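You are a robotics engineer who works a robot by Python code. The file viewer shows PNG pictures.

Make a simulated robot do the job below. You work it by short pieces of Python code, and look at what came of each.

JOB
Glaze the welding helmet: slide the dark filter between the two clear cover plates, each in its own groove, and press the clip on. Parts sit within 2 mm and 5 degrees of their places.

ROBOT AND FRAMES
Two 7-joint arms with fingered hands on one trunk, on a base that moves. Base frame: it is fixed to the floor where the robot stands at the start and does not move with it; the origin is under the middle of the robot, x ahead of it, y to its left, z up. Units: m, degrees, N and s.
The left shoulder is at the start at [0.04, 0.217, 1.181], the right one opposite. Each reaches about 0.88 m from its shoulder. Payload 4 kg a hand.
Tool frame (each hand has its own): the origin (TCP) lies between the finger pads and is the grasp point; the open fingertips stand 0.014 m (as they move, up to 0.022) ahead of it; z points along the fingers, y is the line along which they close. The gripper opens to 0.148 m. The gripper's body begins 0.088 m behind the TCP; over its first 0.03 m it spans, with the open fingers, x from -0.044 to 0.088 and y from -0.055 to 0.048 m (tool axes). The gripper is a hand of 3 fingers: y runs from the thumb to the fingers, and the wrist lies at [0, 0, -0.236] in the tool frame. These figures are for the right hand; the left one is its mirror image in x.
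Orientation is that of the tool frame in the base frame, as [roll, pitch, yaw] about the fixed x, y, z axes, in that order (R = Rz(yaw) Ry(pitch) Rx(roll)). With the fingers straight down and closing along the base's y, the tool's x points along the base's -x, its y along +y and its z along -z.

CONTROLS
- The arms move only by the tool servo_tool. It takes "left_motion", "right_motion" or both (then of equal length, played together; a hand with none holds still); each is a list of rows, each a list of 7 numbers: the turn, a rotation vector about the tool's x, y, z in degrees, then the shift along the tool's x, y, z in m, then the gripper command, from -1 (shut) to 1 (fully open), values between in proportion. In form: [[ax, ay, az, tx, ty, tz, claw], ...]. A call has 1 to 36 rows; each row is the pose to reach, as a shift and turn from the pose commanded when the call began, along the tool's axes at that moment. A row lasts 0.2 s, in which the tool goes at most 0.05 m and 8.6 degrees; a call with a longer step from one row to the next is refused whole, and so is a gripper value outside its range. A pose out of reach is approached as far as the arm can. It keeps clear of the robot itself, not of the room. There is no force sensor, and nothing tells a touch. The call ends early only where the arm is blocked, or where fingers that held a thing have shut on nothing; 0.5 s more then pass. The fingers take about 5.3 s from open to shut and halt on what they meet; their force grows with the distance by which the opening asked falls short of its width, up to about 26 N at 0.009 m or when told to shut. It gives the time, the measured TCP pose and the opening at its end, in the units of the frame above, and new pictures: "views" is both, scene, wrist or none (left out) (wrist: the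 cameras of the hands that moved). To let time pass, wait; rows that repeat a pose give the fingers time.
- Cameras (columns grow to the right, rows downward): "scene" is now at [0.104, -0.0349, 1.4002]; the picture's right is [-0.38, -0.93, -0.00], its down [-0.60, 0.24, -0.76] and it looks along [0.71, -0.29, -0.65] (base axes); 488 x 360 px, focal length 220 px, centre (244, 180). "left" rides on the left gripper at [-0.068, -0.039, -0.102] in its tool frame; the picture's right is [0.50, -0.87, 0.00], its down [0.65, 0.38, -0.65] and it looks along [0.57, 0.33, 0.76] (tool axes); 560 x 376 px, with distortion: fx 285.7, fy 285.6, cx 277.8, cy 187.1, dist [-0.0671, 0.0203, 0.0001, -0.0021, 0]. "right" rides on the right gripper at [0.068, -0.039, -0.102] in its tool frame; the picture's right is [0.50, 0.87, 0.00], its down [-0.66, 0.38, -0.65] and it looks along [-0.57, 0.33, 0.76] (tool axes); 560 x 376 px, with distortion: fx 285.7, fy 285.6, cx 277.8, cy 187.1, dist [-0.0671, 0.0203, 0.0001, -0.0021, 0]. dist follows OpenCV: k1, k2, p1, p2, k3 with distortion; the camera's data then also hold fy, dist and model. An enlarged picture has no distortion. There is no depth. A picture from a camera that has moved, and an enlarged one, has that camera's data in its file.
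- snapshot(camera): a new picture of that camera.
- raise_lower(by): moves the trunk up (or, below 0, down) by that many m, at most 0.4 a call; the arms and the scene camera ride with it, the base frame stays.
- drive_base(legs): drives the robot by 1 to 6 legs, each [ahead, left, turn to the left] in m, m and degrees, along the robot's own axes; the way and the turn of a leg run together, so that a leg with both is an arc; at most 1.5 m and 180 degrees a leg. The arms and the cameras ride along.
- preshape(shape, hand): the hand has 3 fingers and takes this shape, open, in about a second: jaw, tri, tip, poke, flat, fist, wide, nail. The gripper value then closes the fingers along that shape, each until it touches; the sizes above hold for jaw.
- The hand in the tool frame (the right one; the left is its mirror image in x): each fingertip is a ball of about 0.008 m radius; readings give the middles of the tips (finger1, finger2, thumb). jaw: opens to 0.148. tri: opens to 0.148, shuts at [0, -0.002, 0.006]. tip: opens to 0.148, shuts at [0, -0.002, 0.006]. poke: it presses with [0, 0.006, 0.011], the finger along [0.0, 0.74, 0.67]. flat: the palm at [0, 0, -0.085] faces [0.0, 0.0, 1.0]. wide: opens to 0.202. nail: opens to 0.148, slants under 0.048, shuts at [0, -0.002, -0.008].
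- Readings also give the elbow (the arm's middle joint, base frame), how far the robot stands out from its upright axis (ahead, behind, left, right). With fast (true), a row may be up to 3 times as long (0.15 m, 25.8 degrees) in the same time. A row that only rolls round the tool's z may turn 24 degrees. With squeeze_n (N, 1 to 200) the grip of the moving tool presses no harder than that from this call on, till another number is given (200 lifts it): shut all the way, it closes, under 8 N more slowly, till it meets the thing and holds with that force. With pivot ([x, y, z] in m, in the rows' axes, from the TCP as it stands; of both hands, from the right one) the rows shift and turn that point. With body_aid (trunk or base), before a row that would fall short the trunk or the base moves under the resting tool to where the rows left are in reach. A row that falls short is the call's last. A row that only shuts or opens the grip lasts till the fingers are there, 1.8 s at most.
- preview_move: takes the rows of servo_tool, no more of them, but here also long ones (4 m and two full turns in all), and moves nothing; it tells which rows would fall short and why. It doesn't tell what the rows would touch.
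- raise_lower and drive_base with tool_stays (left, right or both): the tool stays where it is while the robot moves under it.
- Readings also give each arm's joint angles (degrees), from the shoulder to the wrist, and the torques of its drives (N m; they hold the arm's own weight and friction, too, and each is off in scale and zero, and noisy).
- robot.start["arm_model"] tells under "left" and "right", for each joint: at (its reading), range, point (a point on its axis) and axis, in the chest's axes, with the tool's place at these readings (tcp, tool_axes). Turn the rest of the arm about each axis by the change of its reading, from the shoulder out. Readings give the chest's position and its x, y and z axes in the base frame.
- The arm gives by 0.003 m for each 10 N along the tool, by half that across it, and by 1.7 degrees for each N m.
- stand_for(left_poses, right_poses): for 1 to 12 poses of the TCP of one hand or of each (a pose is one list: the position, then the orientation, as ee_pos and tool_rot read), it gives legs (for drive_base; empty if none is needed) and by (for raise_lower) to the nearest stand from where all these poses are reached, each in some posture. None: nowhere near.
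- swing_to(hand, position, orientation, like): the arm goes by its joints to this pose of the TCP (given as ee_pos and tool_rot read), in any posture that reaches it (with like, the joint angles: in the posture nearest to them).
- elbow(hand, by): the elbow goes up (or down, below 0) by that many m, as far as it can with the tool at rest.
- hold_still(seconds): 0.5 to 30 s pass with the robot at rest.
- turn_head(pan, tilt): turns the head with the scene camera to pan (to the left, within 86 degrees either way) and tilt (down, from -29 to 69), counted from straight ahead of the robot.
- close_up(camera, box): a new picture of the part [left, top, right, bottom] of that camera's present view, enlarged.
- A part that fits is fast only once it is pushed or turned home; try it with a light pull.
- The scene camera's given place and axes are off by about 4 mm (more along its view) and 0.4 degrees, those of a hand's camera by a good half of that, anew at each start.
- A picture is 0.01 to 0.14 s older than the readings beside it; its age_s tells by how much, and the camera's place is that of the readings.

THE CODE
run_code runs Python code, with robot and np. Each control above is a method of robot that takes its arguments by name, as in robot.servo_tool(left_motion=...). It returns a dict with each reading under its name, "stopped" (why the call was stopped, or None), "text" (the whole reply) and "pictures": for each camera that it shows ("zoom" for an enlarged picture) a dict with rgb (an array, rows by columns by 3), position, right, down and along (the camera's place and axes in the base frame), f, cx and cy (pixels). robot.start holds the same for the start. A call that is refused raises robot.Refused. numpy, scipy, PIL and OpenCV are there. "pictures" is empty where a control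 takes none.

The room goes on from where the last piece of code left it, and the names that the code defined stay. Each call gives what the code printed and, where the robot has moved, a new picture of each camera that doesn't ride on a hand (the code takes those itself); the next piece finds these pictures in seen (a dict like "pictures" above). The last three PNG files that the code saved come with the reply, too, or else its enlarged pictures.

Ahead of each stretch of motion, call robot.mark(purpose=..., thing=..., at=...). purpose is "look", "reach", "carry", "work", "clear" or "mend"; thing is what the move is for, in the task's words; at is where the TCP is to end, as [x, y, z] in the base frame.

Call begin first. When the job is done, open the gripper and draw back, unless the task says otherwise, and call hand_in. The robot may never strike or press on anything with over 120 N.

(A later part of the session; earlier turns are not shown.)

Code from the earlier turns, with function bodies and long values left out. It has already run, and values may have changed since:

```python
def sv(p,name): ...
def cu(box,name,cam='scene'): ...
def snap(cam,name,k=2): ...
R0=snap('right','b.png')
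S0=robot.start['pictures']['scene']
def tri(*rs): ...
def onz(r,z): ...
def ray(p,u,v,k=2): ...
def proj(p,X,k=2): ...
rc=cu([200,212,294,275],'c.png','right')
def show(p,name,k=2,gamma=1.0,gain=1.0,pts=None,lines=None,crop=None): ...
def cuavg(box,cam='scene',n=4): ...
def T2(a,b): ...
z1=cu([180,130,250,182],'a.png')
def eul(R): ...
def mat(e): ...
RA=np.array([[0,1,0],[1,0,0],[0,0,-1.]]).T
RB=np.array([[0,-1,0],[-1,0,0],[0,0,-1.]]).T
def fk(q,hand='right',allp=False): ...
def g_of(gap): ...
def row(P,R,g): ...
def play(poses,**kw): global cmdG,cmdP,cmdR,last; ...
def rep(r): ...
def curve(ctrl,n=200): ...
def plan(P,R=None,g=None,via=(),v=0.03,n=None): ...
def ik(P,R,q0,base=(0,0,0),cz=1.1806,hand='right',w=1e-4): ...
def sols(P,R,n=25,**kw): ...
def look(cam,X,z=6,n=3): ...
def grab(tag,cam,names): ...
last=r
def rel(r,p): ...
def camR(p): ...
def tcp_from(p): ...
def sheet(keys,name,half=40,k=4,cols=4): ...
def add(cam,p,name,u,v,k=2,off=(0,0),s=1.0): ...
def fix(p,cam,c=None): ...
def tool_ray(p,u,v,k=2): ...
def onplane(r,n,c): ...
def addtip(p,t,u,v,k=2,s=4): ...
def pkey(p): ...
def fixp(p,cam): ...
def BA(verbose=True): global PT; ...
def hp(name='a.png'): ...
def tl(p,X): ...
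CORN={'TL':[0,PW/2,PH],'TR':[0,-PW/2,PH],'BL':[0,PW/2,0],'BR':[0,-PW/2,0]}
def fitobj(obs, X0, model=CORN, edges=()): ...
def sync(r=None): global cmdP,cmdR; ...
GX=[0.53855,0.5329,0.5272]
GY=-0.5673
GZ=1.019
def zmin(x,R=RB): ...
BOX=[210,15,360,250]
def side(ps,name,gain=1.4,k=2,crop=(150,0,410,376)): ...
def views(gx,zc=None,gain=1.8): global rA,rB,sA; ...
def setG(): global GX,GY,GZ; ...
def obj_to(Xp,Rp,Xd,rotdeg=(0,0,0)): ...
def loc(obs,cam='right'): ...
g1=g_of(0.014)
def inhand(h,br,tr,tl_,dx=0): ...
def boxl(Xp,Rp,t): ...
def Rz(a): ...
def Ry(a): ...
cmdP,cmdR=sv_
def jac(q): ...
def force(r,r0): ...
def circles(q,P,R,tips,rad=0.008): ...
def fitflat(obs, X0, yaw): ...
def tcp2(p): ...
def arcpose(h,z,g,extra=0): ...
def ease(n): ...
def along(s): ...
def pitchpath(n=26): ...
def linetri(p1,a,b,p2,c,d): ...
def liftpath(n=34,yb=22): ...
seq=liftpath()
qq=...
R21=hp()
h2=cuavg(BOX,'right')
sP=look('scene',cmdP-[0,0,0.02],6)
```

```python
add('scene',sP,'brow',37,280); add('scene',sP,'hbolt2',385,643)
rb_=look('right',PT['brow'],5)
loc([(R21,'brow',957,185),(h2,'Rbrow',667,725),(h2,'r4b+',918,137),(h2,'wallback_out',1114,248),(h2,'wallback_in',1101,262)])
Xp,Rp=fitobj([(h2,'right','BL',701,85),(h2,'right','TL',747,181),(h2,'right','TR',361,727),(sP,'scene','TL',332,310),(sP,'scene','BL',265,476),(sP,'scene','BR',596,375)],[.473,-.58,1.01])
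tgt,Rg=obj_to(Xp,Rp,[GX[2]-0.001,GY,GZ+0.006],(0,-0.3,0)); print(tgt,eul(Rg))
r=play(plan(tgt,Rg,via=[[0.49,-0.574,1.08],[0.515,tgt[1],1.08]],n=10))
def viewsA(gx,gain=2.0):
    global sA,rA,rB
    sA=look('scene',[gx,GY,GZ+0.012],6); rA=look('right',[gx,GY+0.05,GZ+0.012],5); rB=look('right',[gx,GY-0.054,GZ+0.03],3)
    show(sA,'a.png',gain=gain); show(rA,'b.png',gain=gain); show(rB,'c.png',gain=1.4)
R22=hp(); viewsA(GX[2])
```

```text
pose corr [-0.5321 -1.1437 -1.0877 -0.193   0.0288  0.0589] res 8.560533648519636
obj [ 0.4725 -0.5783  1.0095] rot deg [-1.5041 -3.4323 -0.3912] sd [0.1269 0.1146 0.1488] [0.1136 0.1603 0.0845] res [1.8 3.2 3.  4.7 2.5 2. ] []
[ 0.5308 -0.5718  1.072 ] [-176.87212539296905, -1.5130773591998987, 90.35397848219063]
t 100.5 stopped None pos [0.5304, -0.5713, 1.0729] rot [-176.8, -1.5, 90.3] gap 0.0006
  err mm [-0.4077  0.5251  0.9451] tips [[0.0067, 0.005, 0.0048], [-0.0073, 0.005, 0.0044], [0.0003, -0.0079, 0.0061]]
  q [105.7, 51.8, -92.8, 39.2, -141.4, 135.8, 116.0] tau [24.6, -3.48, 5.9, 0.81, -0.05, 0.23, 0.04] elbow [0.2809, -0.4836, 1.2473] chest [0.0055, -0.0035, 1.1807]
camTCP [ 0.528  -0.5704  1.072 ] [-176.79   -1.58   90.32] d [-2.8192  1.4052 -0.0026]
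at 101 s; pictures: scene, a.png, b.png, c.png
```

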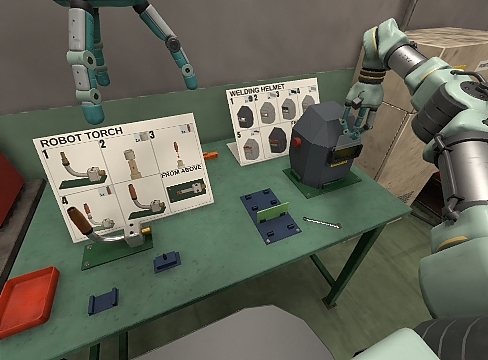

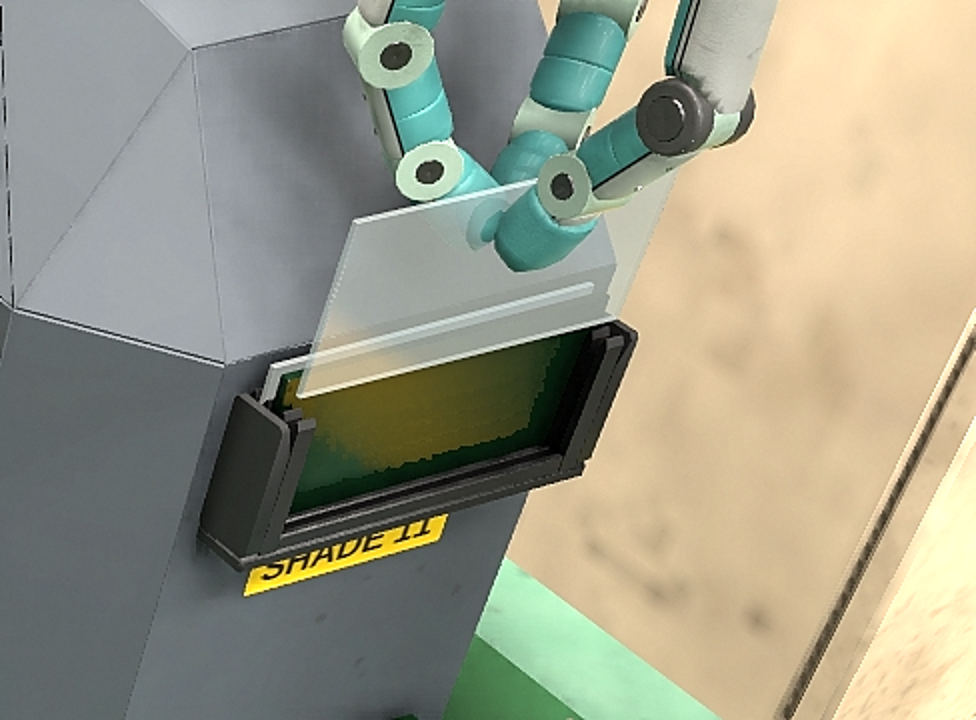

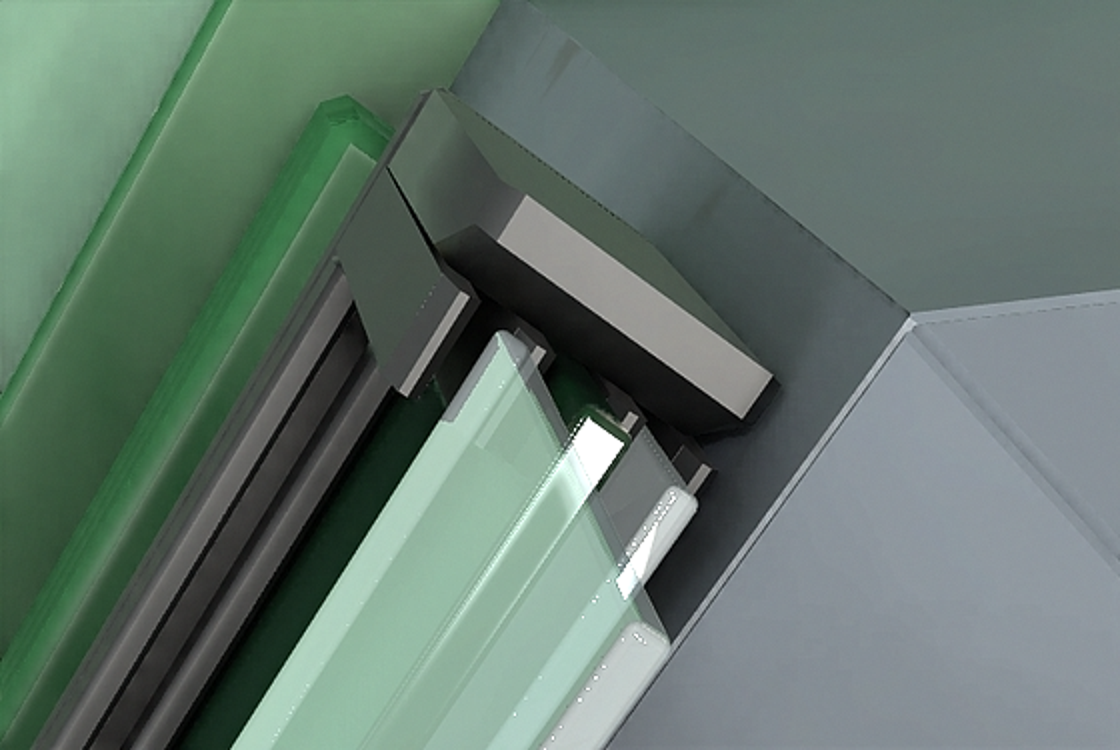

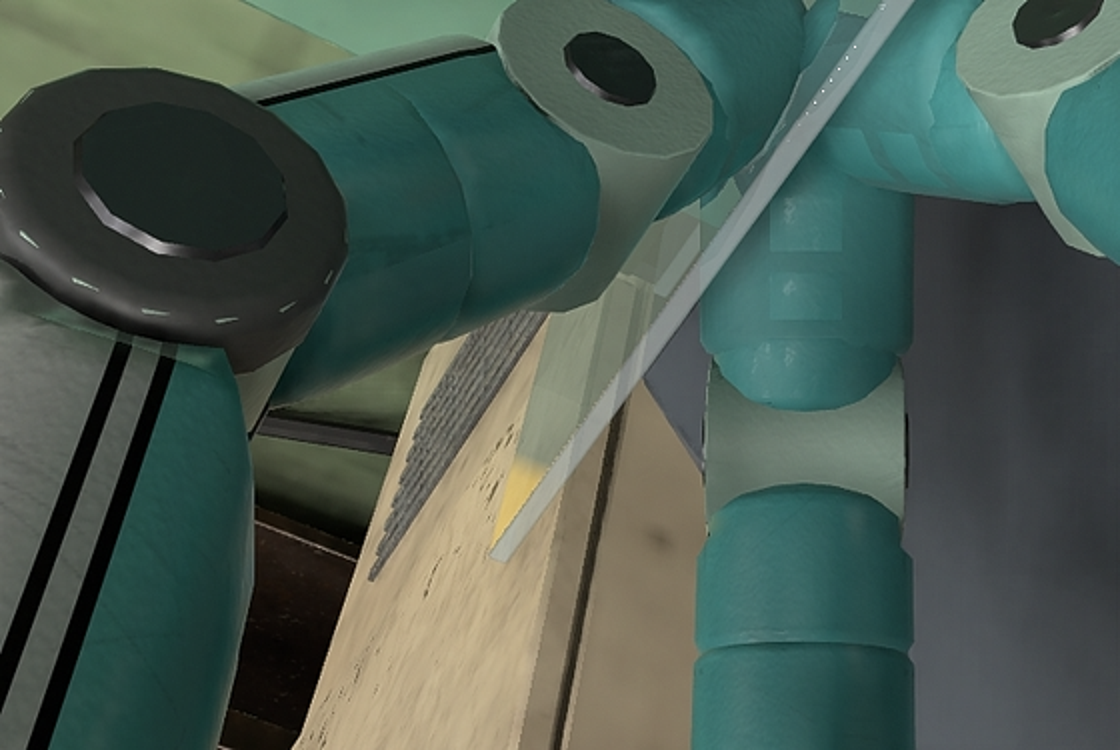

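```python
for k,a in {'r4+':(471,297),'r4-':(408,396),'r3+':(547,352),'r2+':(639,418),'r1+':(712,469),'wallback_out':(774,377),'wallback_in':(742,421),'brow':(912,319),'r4b+':(388,167)}.items(): add('right',rA,k,*a)
add('scene',sA,'brow',226,365); add('scene',sA,'crest',192,50); add('scene',sA,'Rbrow',616,265)
BA(['r4+','Rr4-']); setG()
Xp,Rp=fitobj([(rA,'right','BL',513,336),(rA,'right','TL',656,629),(rB,'right','TR',497,560),(sA,'scene','TL',354,220),(sA,'scene','BL',297,398),(sA,'scene','BR',618,312)],[.526,GY,1.026])
for n in ('BL','BR'): print(n,(Xp+Rp@CORN[n]-[GX[2],GY,GZ])*1e3)
print(tri(ray(fixp(rA,'right'),513,336),ray(fixp(sA,'scene'),297,398)))
```

```text
scene [ 0.1516  4.2848 -2.4033 -0.0237  0.2001  0.4191 -0.0153] [1.0291 1.2554 1.2361 0.0916 0.0871 0.0673 0.0964]
right [ 1.8401 -0.6838 -3.9226  0.0374  0.1089 -0.027  -0.1036] [0.2983 0.3039 0.4497 0.0555 0.0713 0.0684 0.0945]
[(0.8148, [0.0, -0.21, -0.52, 0.0, 0.01, -0.01]), (1.4146, [-0.15, -0.01, -0.1, 0.0, -0.02, 0.0]), (0.9976, [-0.34, 1.0, 0.7, -0.03, 0.0, -0.02]), (1.1796, [-0.09, -0.16, -0.78, 0.01, 0.0, 0.01]), (1.041, [-0.01, 0.41, 0.51, 0.02, -0.01, 0.02]), (1.0767, [1.29, -0.58, -0.53, 0.03, 0.04, 0.02]), (1.1778, [0.51, -0.23, -0.38, 0.01, 0.01, -0.01]), (1.2004, [0.58, -0.41, 0.13, -0.01, -0.01, 0.01]), (1.1817, [-0.07, -0.03, -0.15, -0.04, 0.02, -0.02])]
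rms 0.5346426354366014 []
Rr4- [ 0.5242 -0.6241  1.0209] [0.4 0.4 0.5]
r4+ [ 0.5245 -0.5147  1.0209] [0.3 0.3 0.5]
[np.float64(0.5379816609041869), np.float64(0.5323316609041869), np.float64(0.5266316609041869)] -0.56944280453331 1.0208982022610655
obj [ 0.5263 -0.5682  1.0267] rot deg [ 0.6927 -0.0987  0.1002] sd [0.1269 0.1066 0.1442] [0.1111 0.1637 0.0832] res [0.5 1.6 2.9 1.6 1.  4.9] []
BL [-0.3904 54.8896  6.4996]
BR [ -0.2015 -52.5023   5.2013]
(array([ 0.5263, -0.5145,  1.0271]), [0.0001, 0.0001])
at 101 s; pictures: none, as the robot has not moved
```

```python
P1,Rn=obj_to(Xp,Rp,[GX[2],GY,GZ+0.002],(0,0,0))
P2=P1+[0,0,-0.006]; print(P1,P2)
robot.mark(purpose='work',thing='clear cover plate',at=[float(P2[0]),float(P2[1]),1.046])
ps=plan(P1,Rn,n=3)+[(P1+(P2-P1)*u,Rn,-1.0) for u in (0.2,0.5,0.8,1)]
r=play(ps); R23=hp(); viewsA(GX[2])
```

```text
[ 0.5312 -0.5725  1.0681] [ 0.5312 -0.5725  1.0621]
t 102.4 stopped None pos [0.5309, -0.573, 1.0632] rot [-176.6, -1.3, 90.1] gap 0.0006
  err mm [-0.2757 -0.5201  1.0633] tips [[0.0067, 0.005, 0.0048], [-0.0073, 0.005, 0.0044], [0.0003, -0.0079, 0.0061]]
  q [104.3, 52.1, -92.0, 39.9, -141.1, 134.5, 117.3] tau [23.53, -4.01, 5.74, 0.38, 0.04, 0.02, -0.07] elbow [0.2825, -0.4851, 1.2426] chest [0.0055, -0.0036, 1.1807]
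camTCP [ 0.5291 -0.57    1.0628] [-176.6    -1.24   90.22] d [-2.0369  2.4812  0.6901]
at 102 s; pictures: scene, a.png, b.png, c.png
```

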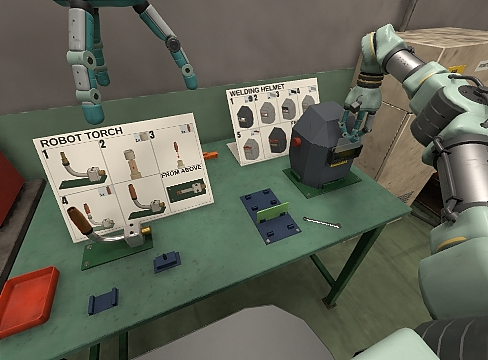

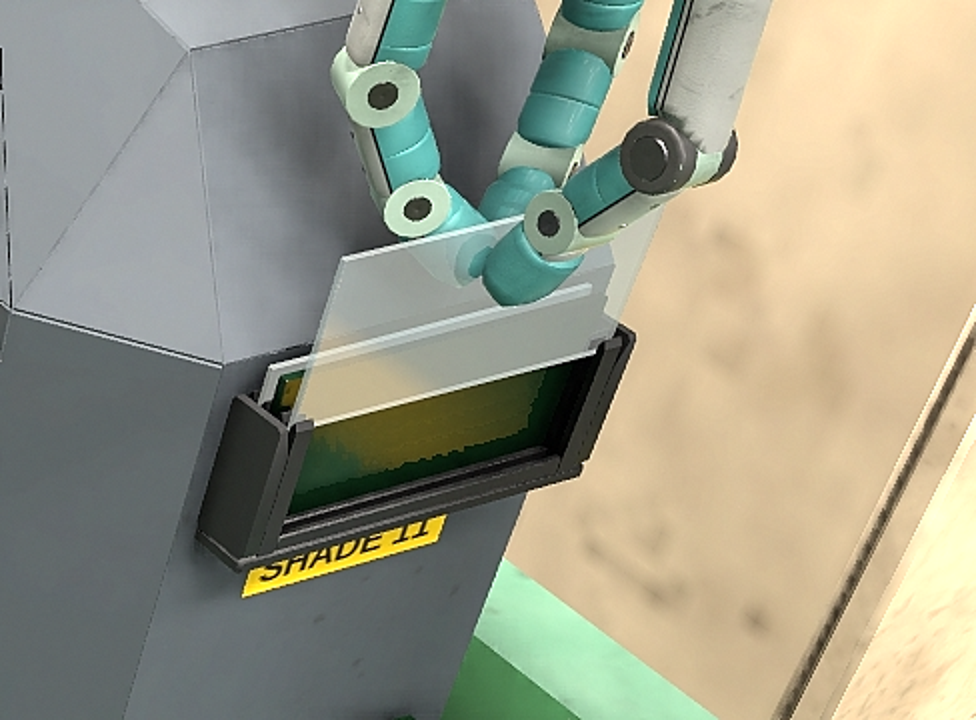

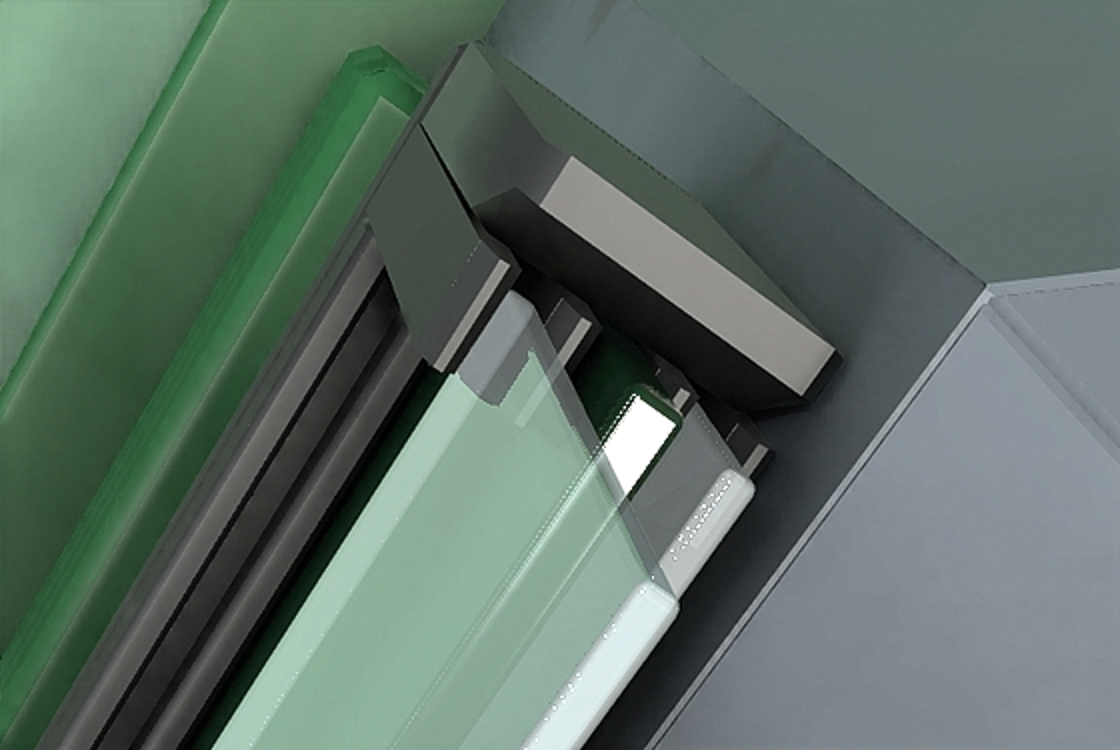

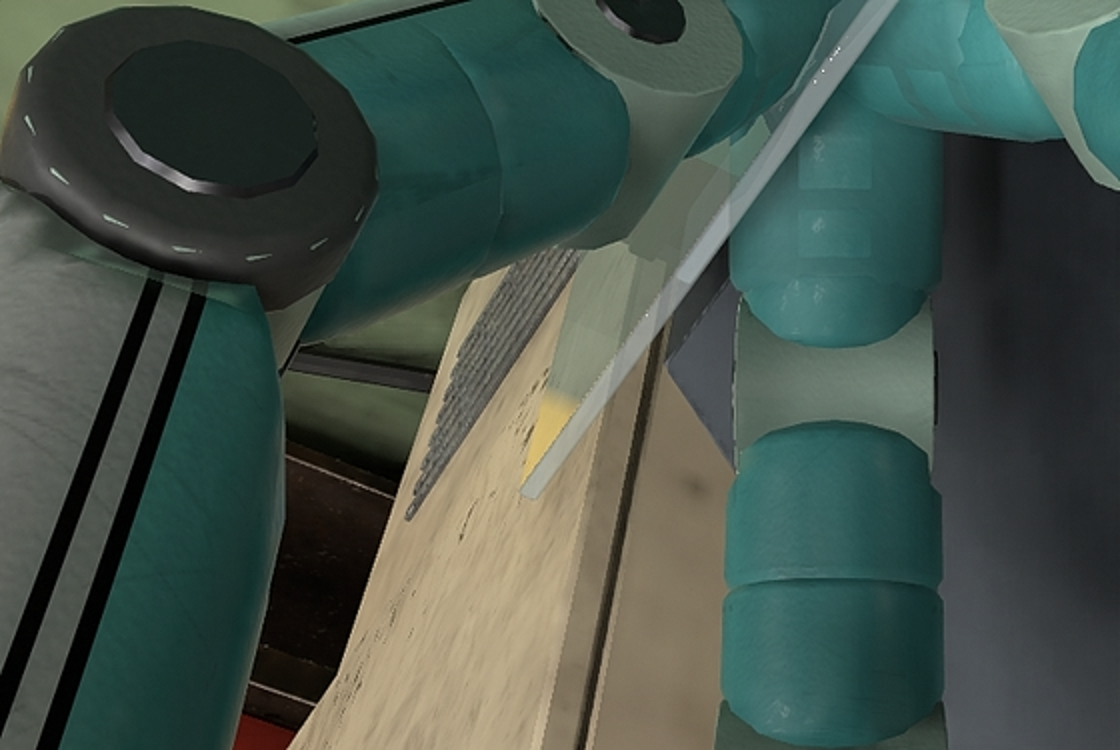

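```python
Pe=cmdP+[0,-0.0002,-0.0155]
ps=plan(Pe,n=7)+[(Pe+[0.0004,0,0],cmdR,g1),(Pe+[0.0008,0,0],cmdR,g1)]
r=play(ps); R24=hp(); viewsA(GX[2])
```

```text
t 105.0 stopped None pos [0.5305, -0.5731, 1.0479] rot [-176.6, -1.3, 90.2] gap 0.0137
  err mm [-1.4757 -0.4201  1.2633] tips [[0.0136, 0.0065, 0.0062], [-0.0119, 0.0079, 0.0046], [-0.0007, -0.015, 0.0057]]
  q [102.0, 53.1, -90.3, 41.8, -140.3, 132.5, 119.6] tau [23.93, -2.98, 5.87, 0.57, -0.02, 0.1, -0.02] elbow [0.2798, -0.4934, 1.2333] chest [0.0055, -0.0035, 1.1807]
camTCP [ 0.5295 -0.5702  1.048 ] [-176.6    -1.18   90.27] d [-2.4786  2.4863  1.3671]
at 105 s; pictures: scene, a.png, b.png, c.png
```

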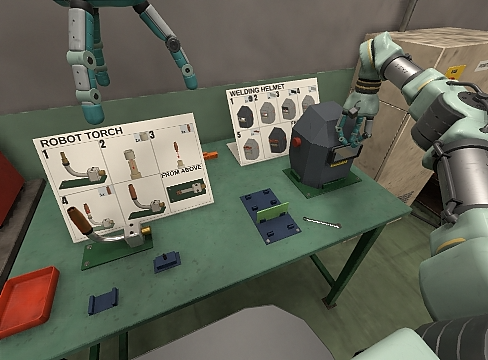

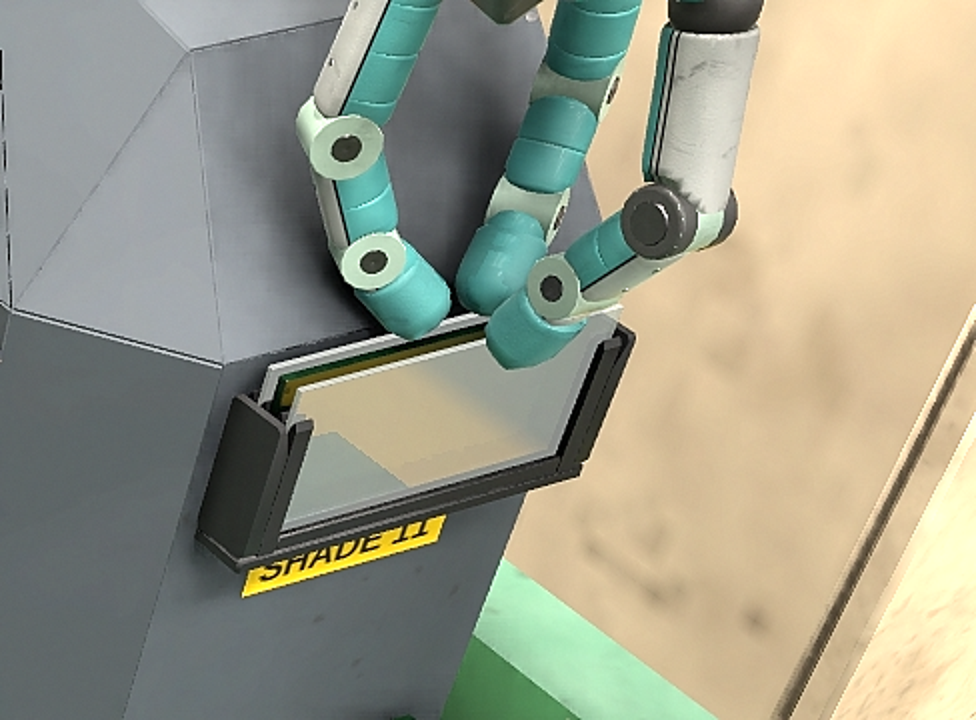

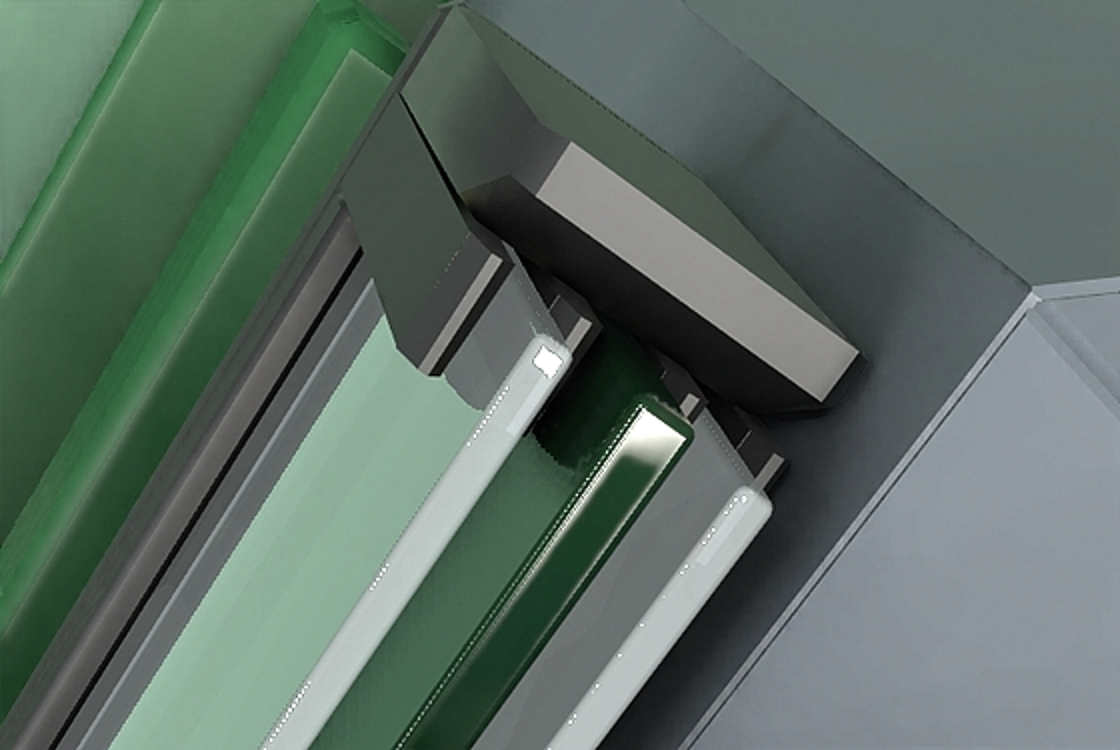

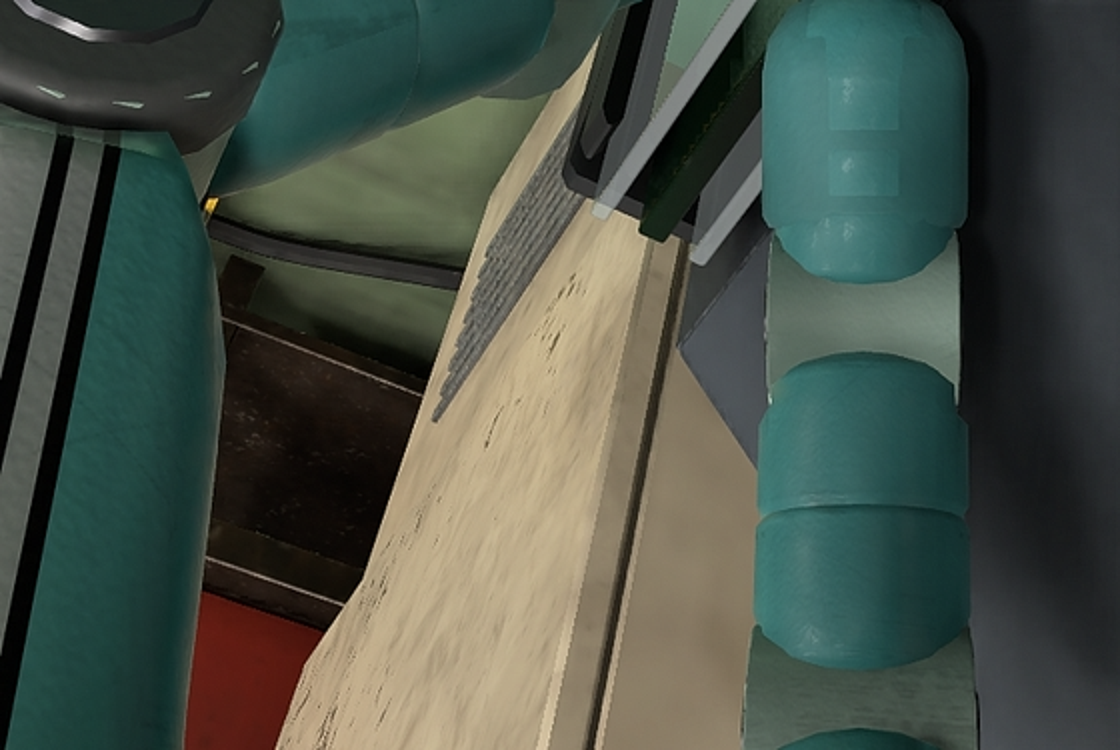

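```python
ZT=0.8495
qr=fixp(rc,'right'); qs=fixp(z1,'scene')
for a,b in [((527,381),(347,239)),((525,336),(337,288)),((509,298),(304,334))]: print(tri(ray(qs,*a),ray(qr,*b)))
cb=[onz(ray(qr,*uv),ZT) for uv in [(347,239),(761,402)]]; print(cb,np.linalg.norm(cb[1]-cb[0]),np.degrees(np.arctan2(-(cb[1]-cb[0])[0],(cb[1]-cb[0])[1])))
ct=[onz(ray(qr,*uv),0.869) for uv in [(759,456),(722,496),(304,334),(337,288)]]; print(ct,np.mean(ct,0))
S0f,R0f=fixp(S0,'scene'),fixp(R0,'right')
TS=[tri(ray(S0f,387,226),ray(R0f,548,620))[0],tri(ray(S0f,427,404),ray(R0f,604,380))[0]]; HS=[tri(ray(S0f,451,179),ray(R0f,360,636))[0],tri(ray(S0f,482,330),ray(R0f,440,408))[0]]
TS[0]=onplane(ray(S0f,387,226),[0,1,0],TS[1][1]); print(TS,HS)
def segd(a,b,c,d):
    u=np.linspace(0,1,40)[:,None]; return np.linalg.norm((a+(b-a)*u)[:,None]-(c+(d-c)*u)[None],axis=2).min()
Rc_=Rz(-3)@RB
for base in [(0.10,-0.14,50),(0.10,-0.2,50),(0.10,-0.14,60),(0.10,-0.22,60),(0.10,-0.28,60)]:
    print(base); qq=np.array([105,60,-100,50,-120,120,0.])
    for P_,R_ in [([0.86,-0.19,1.17],Rc_),([0.892,-0.172,1.0],Rc_),([0.892,-0.172,0.878],Rc_),([0.75,-0.25,1.1],RB),([0.6,-0.4,1.15],RB),([0.53,-0.569,1.10],RB),([0.53,-0.569,1.05],RB)]:
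        qq,e,el=ik(P_,R_,qq,base=base); w=np.array(P_)+[0,0,0.236]; print('  ',np.round(qq),round(e,3),np.round(el,2),round(segd(el,w,*TS),3),round(segd(el,w,*HS),3))
```

```text
(array([ 0.8828, -0.2334,  0.8502]), [0.0002, 0.0002])
(array([ 0.8823, -0.2341,  0.8672]), [0.0001, 0.0001])
(array([ 0.9007, -0.2349,  0.8698]), [0.0002, 0.0002])
[array([ 0.884 , -0.233 ,  0.8495]), array([ 0.8907, -0.108 ,  0.8495])] 0.1252112814196801 -3.0998972401849536
[array([ 0.8887, -0.109 ,  0.869 ]), array([ 0.9093, -0.1093,  0.869 ]), array([ 0.9014, -0.2347,  0.869 ]), array([ 0.8802, -0.2348,  0.869 ])] [ 0.8949 -0.1719  0.869 ]
[array([ 0.7448, -0.1373,  1.1239]), array([ 0.6231, -0.1373,  0.857 ])] [array([ 0.9329, -0.3038,  1.114 ]), array([ 0.7798, -0.3031,  0.8571])]
(0.1, -0.14, 50)
   [ 133.   60. -121.   49. -133.  140.  -16.] 0.0 [ 0.62 -0.32  1.31] 0.263 0.31
   [ 107.   65. -109.   53. -119.  112.    4.] 0.0 [ 0.64 -0.32  1.23] 0.151 0.181
   [  89.   65. -104.   53. -109.   93.   12.] 0.0 [ 0.65 -0.32  1.17] 0.105 0.131
   [ 129.   87. -102.   96. -156.  161.  -12.] 0.0 [ 0.59 -0.45  1.21] 0.24 0.29
   [  75.  121.  -41.  116. -139.  164.  -20.] 0.0 [ 0.43 -0.58  1.25] 0.398 0.441
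   [  85.  147.  -61.  109. -138.  150.  -46.] 0.0 [ 0.27 -0.61  1.22] 0.527 0.531
   [  93.  147.  -68.  113. -145.  150.  -45.] 0.0 [ 0.27 -0.62  1.18] 0.509 0.509
(0.1, -0.2, 50)
   [ 127.   53. -117.   44. -130.  138.  -12.] 0.0 [ 0.63 -0.33  1.32] 0.268 0.31
   [ 103.   57. -104.   47. -119.  113.    6.] 0.0 [ 0.65 -0.33  1.22] 0.154 0.179
   [  86.   57.  -98.   47. -113.   96.   14.] 0.0 [ 0.65 -0.33  1.16] 0.11 0.129
   [ 125.   80. -102.   95. -140.  146.    8.] 0.0 [ 0.61 -0.48  1.23] 0.24 0.291
   [  71.  113.  -34.  120. -136.  164.   -6.] 0.0 [ 0.48 -0.62  1.25] 0.398 0.441
   [  86.  144.  -58.  119. -134.  151.  -32.] 0.0 [ 0.29 -0.67  1.22] 0.527 0.531
   [  93.  144.  -67.  123. -137.  147.  -29.] 0.0 [ 0.29 -0.68  1.18] 0.509 0.509
(0.1, -0.14, 60)
   [ 158.   72. -140.   57. -146.  150.  -21.] 0.0 [ 0.63 -0.33  1.3 ] 0.256 0.303
   [ 132.   80. -133.   62. -121.  113.    5.] 0.0 [ 0.65 -0.33  1.22] 0.153 0.179
   [ 110.   80. -132.   61. -101.   86.   16.] 0.0 [ 0.66 -0.32  1.19] 0.109 0.131
   [  60.  109.  -42.   99. -129.  137.    4.] 0.0 [ 0.57 -0.46  1.25] 0.24 0.293
   [  73.  142.  -49.  115. -119.  142.  -13.] 0.0 [ 0.39 -0.56  1.28] 0.398 0.441
   [  81.  147.  -66.   91. -154.  164.  -67.] 0.644 [ 0.35 -0.57  1.24] 0.527 0.531
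   [  88.  147.  -71.   94. -160.  164.  -66.] 0.635 [ 0.35 -0.58  1.2 ] 0.509 0.509
(0.1, -0.22, 60)
   [ 140.   66. -125.   54. -139.  144.  -11.] 0.0 [ 0.64 -0.35  1.31] 0.267 0.302
   [ 113.   72. -114.   57. -119.  112.   10.] 0.0 [ 0.66 -0.35  1.23] 0.16 0.177
   [  93.   72. -111.   57. -106.   91.   20.] 0.0 [ 0.67 -0.34  1.18] 0.117 0.126
   [  25.  109.  -16.   99. -113.  120.   22.] 0.0 [ 0.6  -0.49  1.29] 0.24 0.293
   [  61.  138.  -43.  122. -101.  125.   12.] 0.0 [ 0.42 -0.61  1.32] 0.398 0.441
   [  85.  147.  -60.  115. -147.  164.  -41.] 0.45 [ 0.35 -0.66  1.22] 0.527 0.531
   [  92.  147.  -68.  118. -153.  164.  -41.] 0.453 [ 0.35 -0.66  1.18] 0.509 0.509
(0.1, -0.28, 60)
   [ 131.   58. -119.   47. -134.  141.   -7.] 0.0 [ 0.65 -0.36  1.31] 0.272 0.304
   [ 105.   63. -107.   49. -120.  113.   11.] 0.0 [ 0.67 -0.35  1.22] 0.161 0.176
   [  87.   63. -101.   49. -110.   94.   20.] 0.0 [ 0.67 -0.35  1.17] 0.119 0.124
   [ 127.   84. -101.   97. -148.  154.    9.] 0.0 [ 0.64 -0.49  1.22] 0.24 0.285
   [  74.  115.  -34.  125. -132.  164.    7.] 0.0 [ 0.53 -0.64  1.24] 0.398 0.441
   [  89.  147.  -54.  127. -140.  164.  -28.] 0.121 [ 0.35 -0.72  1.2 ] 0.527 0.531
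   [  96.  147.  -64.  131. -147.  164.  -27.] 0.155 [ 0.35 -0.72  1.16] 0.509 0.509
at 105 s; pictures: none, as the robot has not moved
```

```python
g4=g_of(0.05)
ps=plan([0.436,-0.613,1.18],Rz(95)@RA,g4,via=[[0.52,-0.573,1.10]],n=18)
print(robot.preview_move(right_motion=[row(*p) for p in ps])['text'])
robot.mark(purpose='clear',thing='clear cover plate',at=[0.436,-0.613,1.18])
r=play(ps)
sW=look('scene',[0.532,GY,GZ],6); show(sW,'a.png',gain=1.8)
```

```text
every row is in reach
right fingertips at the last pose, as now bent (base frame): [[0.422, -0.607, 1.175], [0.448, -0.603, 1.176], [0.437, -0.628, 1.174]]
t 109.0 stopped None pos [0.4352, -0.613, 1.1798] rot [179.9, 0.0, -174.9] gap 0.0484
  err mm [-0.8  0.  -0.2] tips [[0.0286, 0.016, 0.0061], [-0.0291, 0.0168, 0.0059], [-0.0004, -0.0331, 0.0053]]
  q [137.3, 61.7, -122.0, 53.7, -136.3, 143.7, 16.1] tau [17.62, -11.55, 6.29, -0.48, 0.0, 0.01, -0.03] elbow [0.1835, -0.5233, 1.3148] chest [0.0052, -0.0021, 1.1813]
at 109 s; pictures: scene, a.png
```

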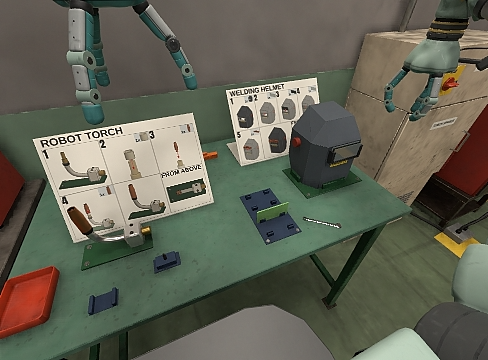

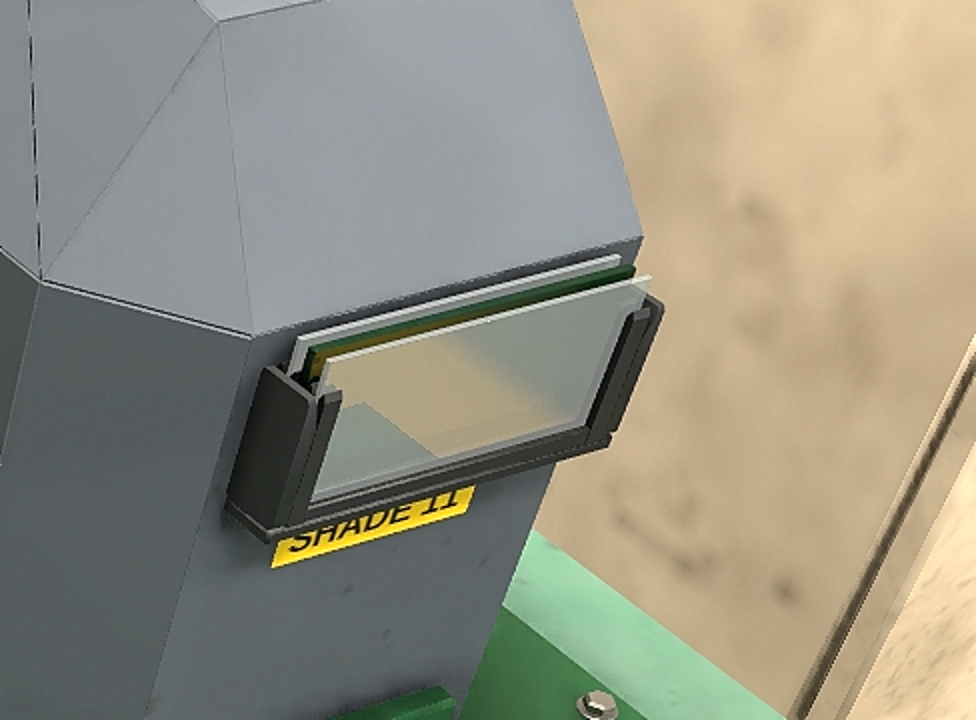

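```python
def leg(dx,dy,psi,head=0):
    a=np.radians(psi); k=np.sinc(a/2/np.pi); v=Rz(-head-psi/2)@[dx,dy,0]/k; return [float(v[0]),float(v[1]),float(psi)]
robot.mark(purpose='reach',thing='clip',at=[0.892,-0.171,0.88])
lg=leg(0.095,-0.14,50); print(lg)
r=robot.drive_base(legs=[lg]); last=r; print(r['text']); sync(r)
R25=hp()
sC=look('scene',[0.894,-0.171,0.865],6); show(sC,'b.png',gain=1.3)
```

```text
[0.02780665434260173, -0.17245204281630172, 50.0]
t: 112.1
left_ee_pos: [0.4014, 0.1933, 1.3021]
left_tool_rot: [179.9, -0.1, -130.8]
left_finger_gap: 0.148
left_shape: jaw
left_fingertips: [[-0.0703, 0.0409, 0.0064], [0.0711, 0.0412, 0.0068], [0.0002, -0.0821, 0.0055]]
left_joint angles: [137.4, 2.6, -102.9, 60.2, -92.7, 132.9, -80.4]
left_joint torques: [15.29, 2.92, 3.8, -1.91, 0.15, -0.24, 0.15]
left_elbow: [0.1317, 0.2114, 1.4449]
right_ee_pos: [0.8416, -0.2131, 1.1792]
right_tool_rot: [179.9, 0.0, -126.0]
right_finger_gap: 0.0484
right_shape: jaw
right_fingertips: [[0.0286, 0.016, 0.0061], [-0.0291, 0.0168, 0.0059], [-0.0004, -0.0331, 0.0053]]
right_joint angles: [137.2, 61.7, -122.0, 53.6, -136.3, 143.7, 16.1]
right_joint torques: [17.78, -12.08, 6.63, 0.0, -0.18, 0.12, 0.04]
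right_elbow: [0.6105, -0.3466, 1.314]
trunk travel left (down, up): [-0.353, 0.153]
robot x, y, heading: [0.0963, -0.1426, 49.1]
stands out: [0.549, 0.276, 0.276, 0.686]
chest position: [0.0985, -0.1397, 1.1809]
chest axes: [[0.6553, 0.7554, -0.0042], [-0.7554, 0.6553, 0.0027], [0.0048, 0.0014, 1.0]]
head pan, tilt: [-22.2, 40.1]
camTCP [ 0.8393 -0.2142  1.1792] [ 179.79   -0.02 -126.04] d [-2.2795 -1.1083  0.0154]
at 112 s; pictures: scene, a.png, b.png
```

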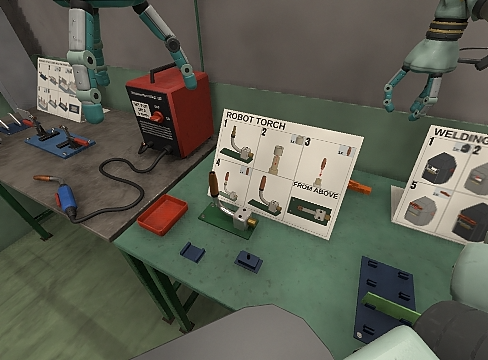

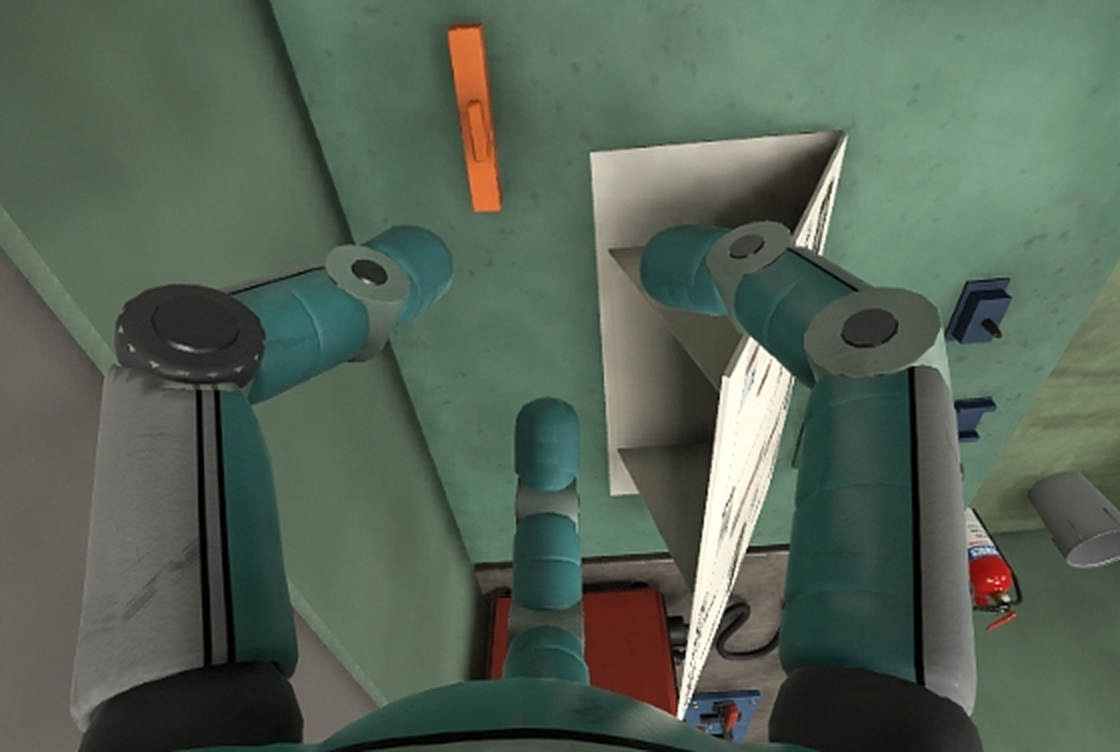

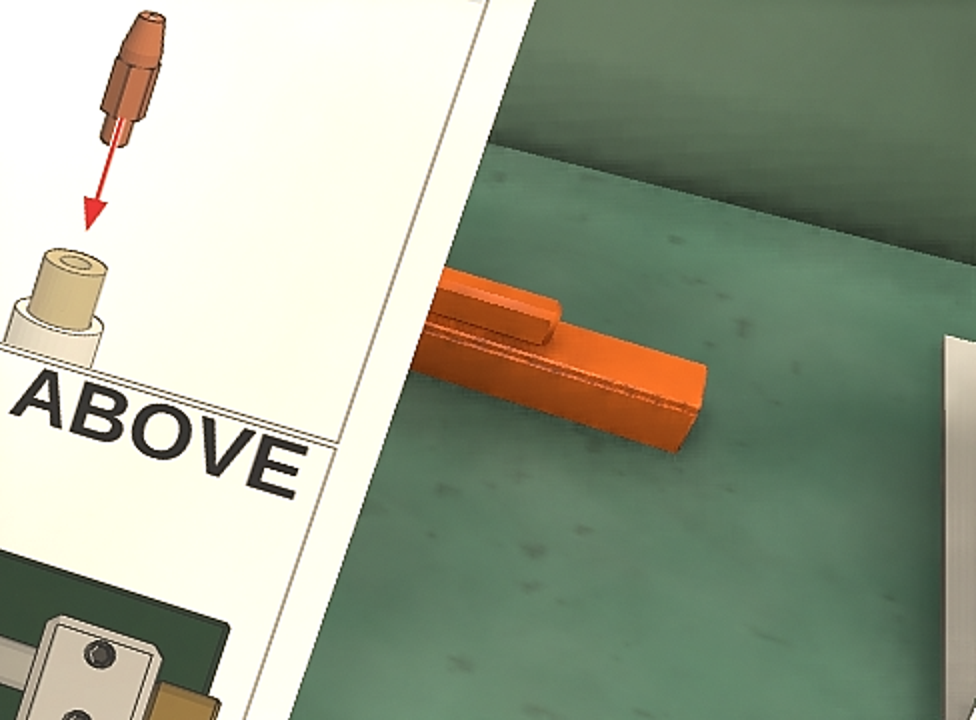

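```python
rC1=look('right',[0.894,-0.171,0.865],3); show(rC1,'b.png',gain=1.1)
print('sign top corner',tri(ray(fixp(R25,'right'),724,377),ray(S0f,387,226)))
print('clip',[onz(ray(fixp(R25,'right'),*uv),0.869) for uv in [(447,31),(482,29),(501,211),(473,212)]])
ps=plan([0.894,-0.172,0.935],Rc_,g_of(0.046),via=[[0.885,-0.185,1.11],[0.894,-0.172,1.0]],n=12)
pv=robot.preview_move(right_motion=[row(*p) for p in ps+[([0.894,-0.172,0.88],Rc_,g4)]])['text']; print(pv)
if pv.startswith('every'):
    r=play(ps); R26=hp()
    rC2=cuavg([150,0,420,215],'right'); show(rC2,'c.png',gain=1.3)
```

```text
sign top corner (array([ 0.776 , -0.1407,  1.1121]), [0.0021, 0.0021])
clip [array([ 0.9031, -0.2346,  0.869 ]), array([ 0.8806, -0.2332,  0.869 ]), array([ 0.8889, -0.1079,  0.869 ]), array([ 0.9106, -0.1094,  0.869 ])]
every row is in reach
right fingertips at the last pose, as now bent (base frame): [[0.877, -0.2, 0.874], [0.88, -0.142, 0.874], [0.928, -0.173, 0.874]]
t 114.9 stopped None pos [0.8935, -0.1725, 0.9347] rot [179.8, -0.2, -93.0] gap 0.0451
  err mm [-0.5 -0.5 -0.3] tips [[0.0275, 0.0155, 0.0051], [-0.0268, 0.0161, 0.0056], [0.0, -0.0306, 0.006]]
  q [95.5, 62.4, -103.3, 48.9, -114.6, 102.8, 5.8] tau [20.25, -1.59, 7.02, 0.03, -0.05, -0.13, 0.05] elbow [0.6464, -0.3067, 1.1957] chest [0.0984, -0.1393, 1.1809]
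camTCP [ 0.8937 -0.1729  0.9335] [179.79  -0.03 -93.01] d [-0.261  -0.8816 -1.4975]
at 115 s; pictures: scene, b.png, a.png, c.png
```

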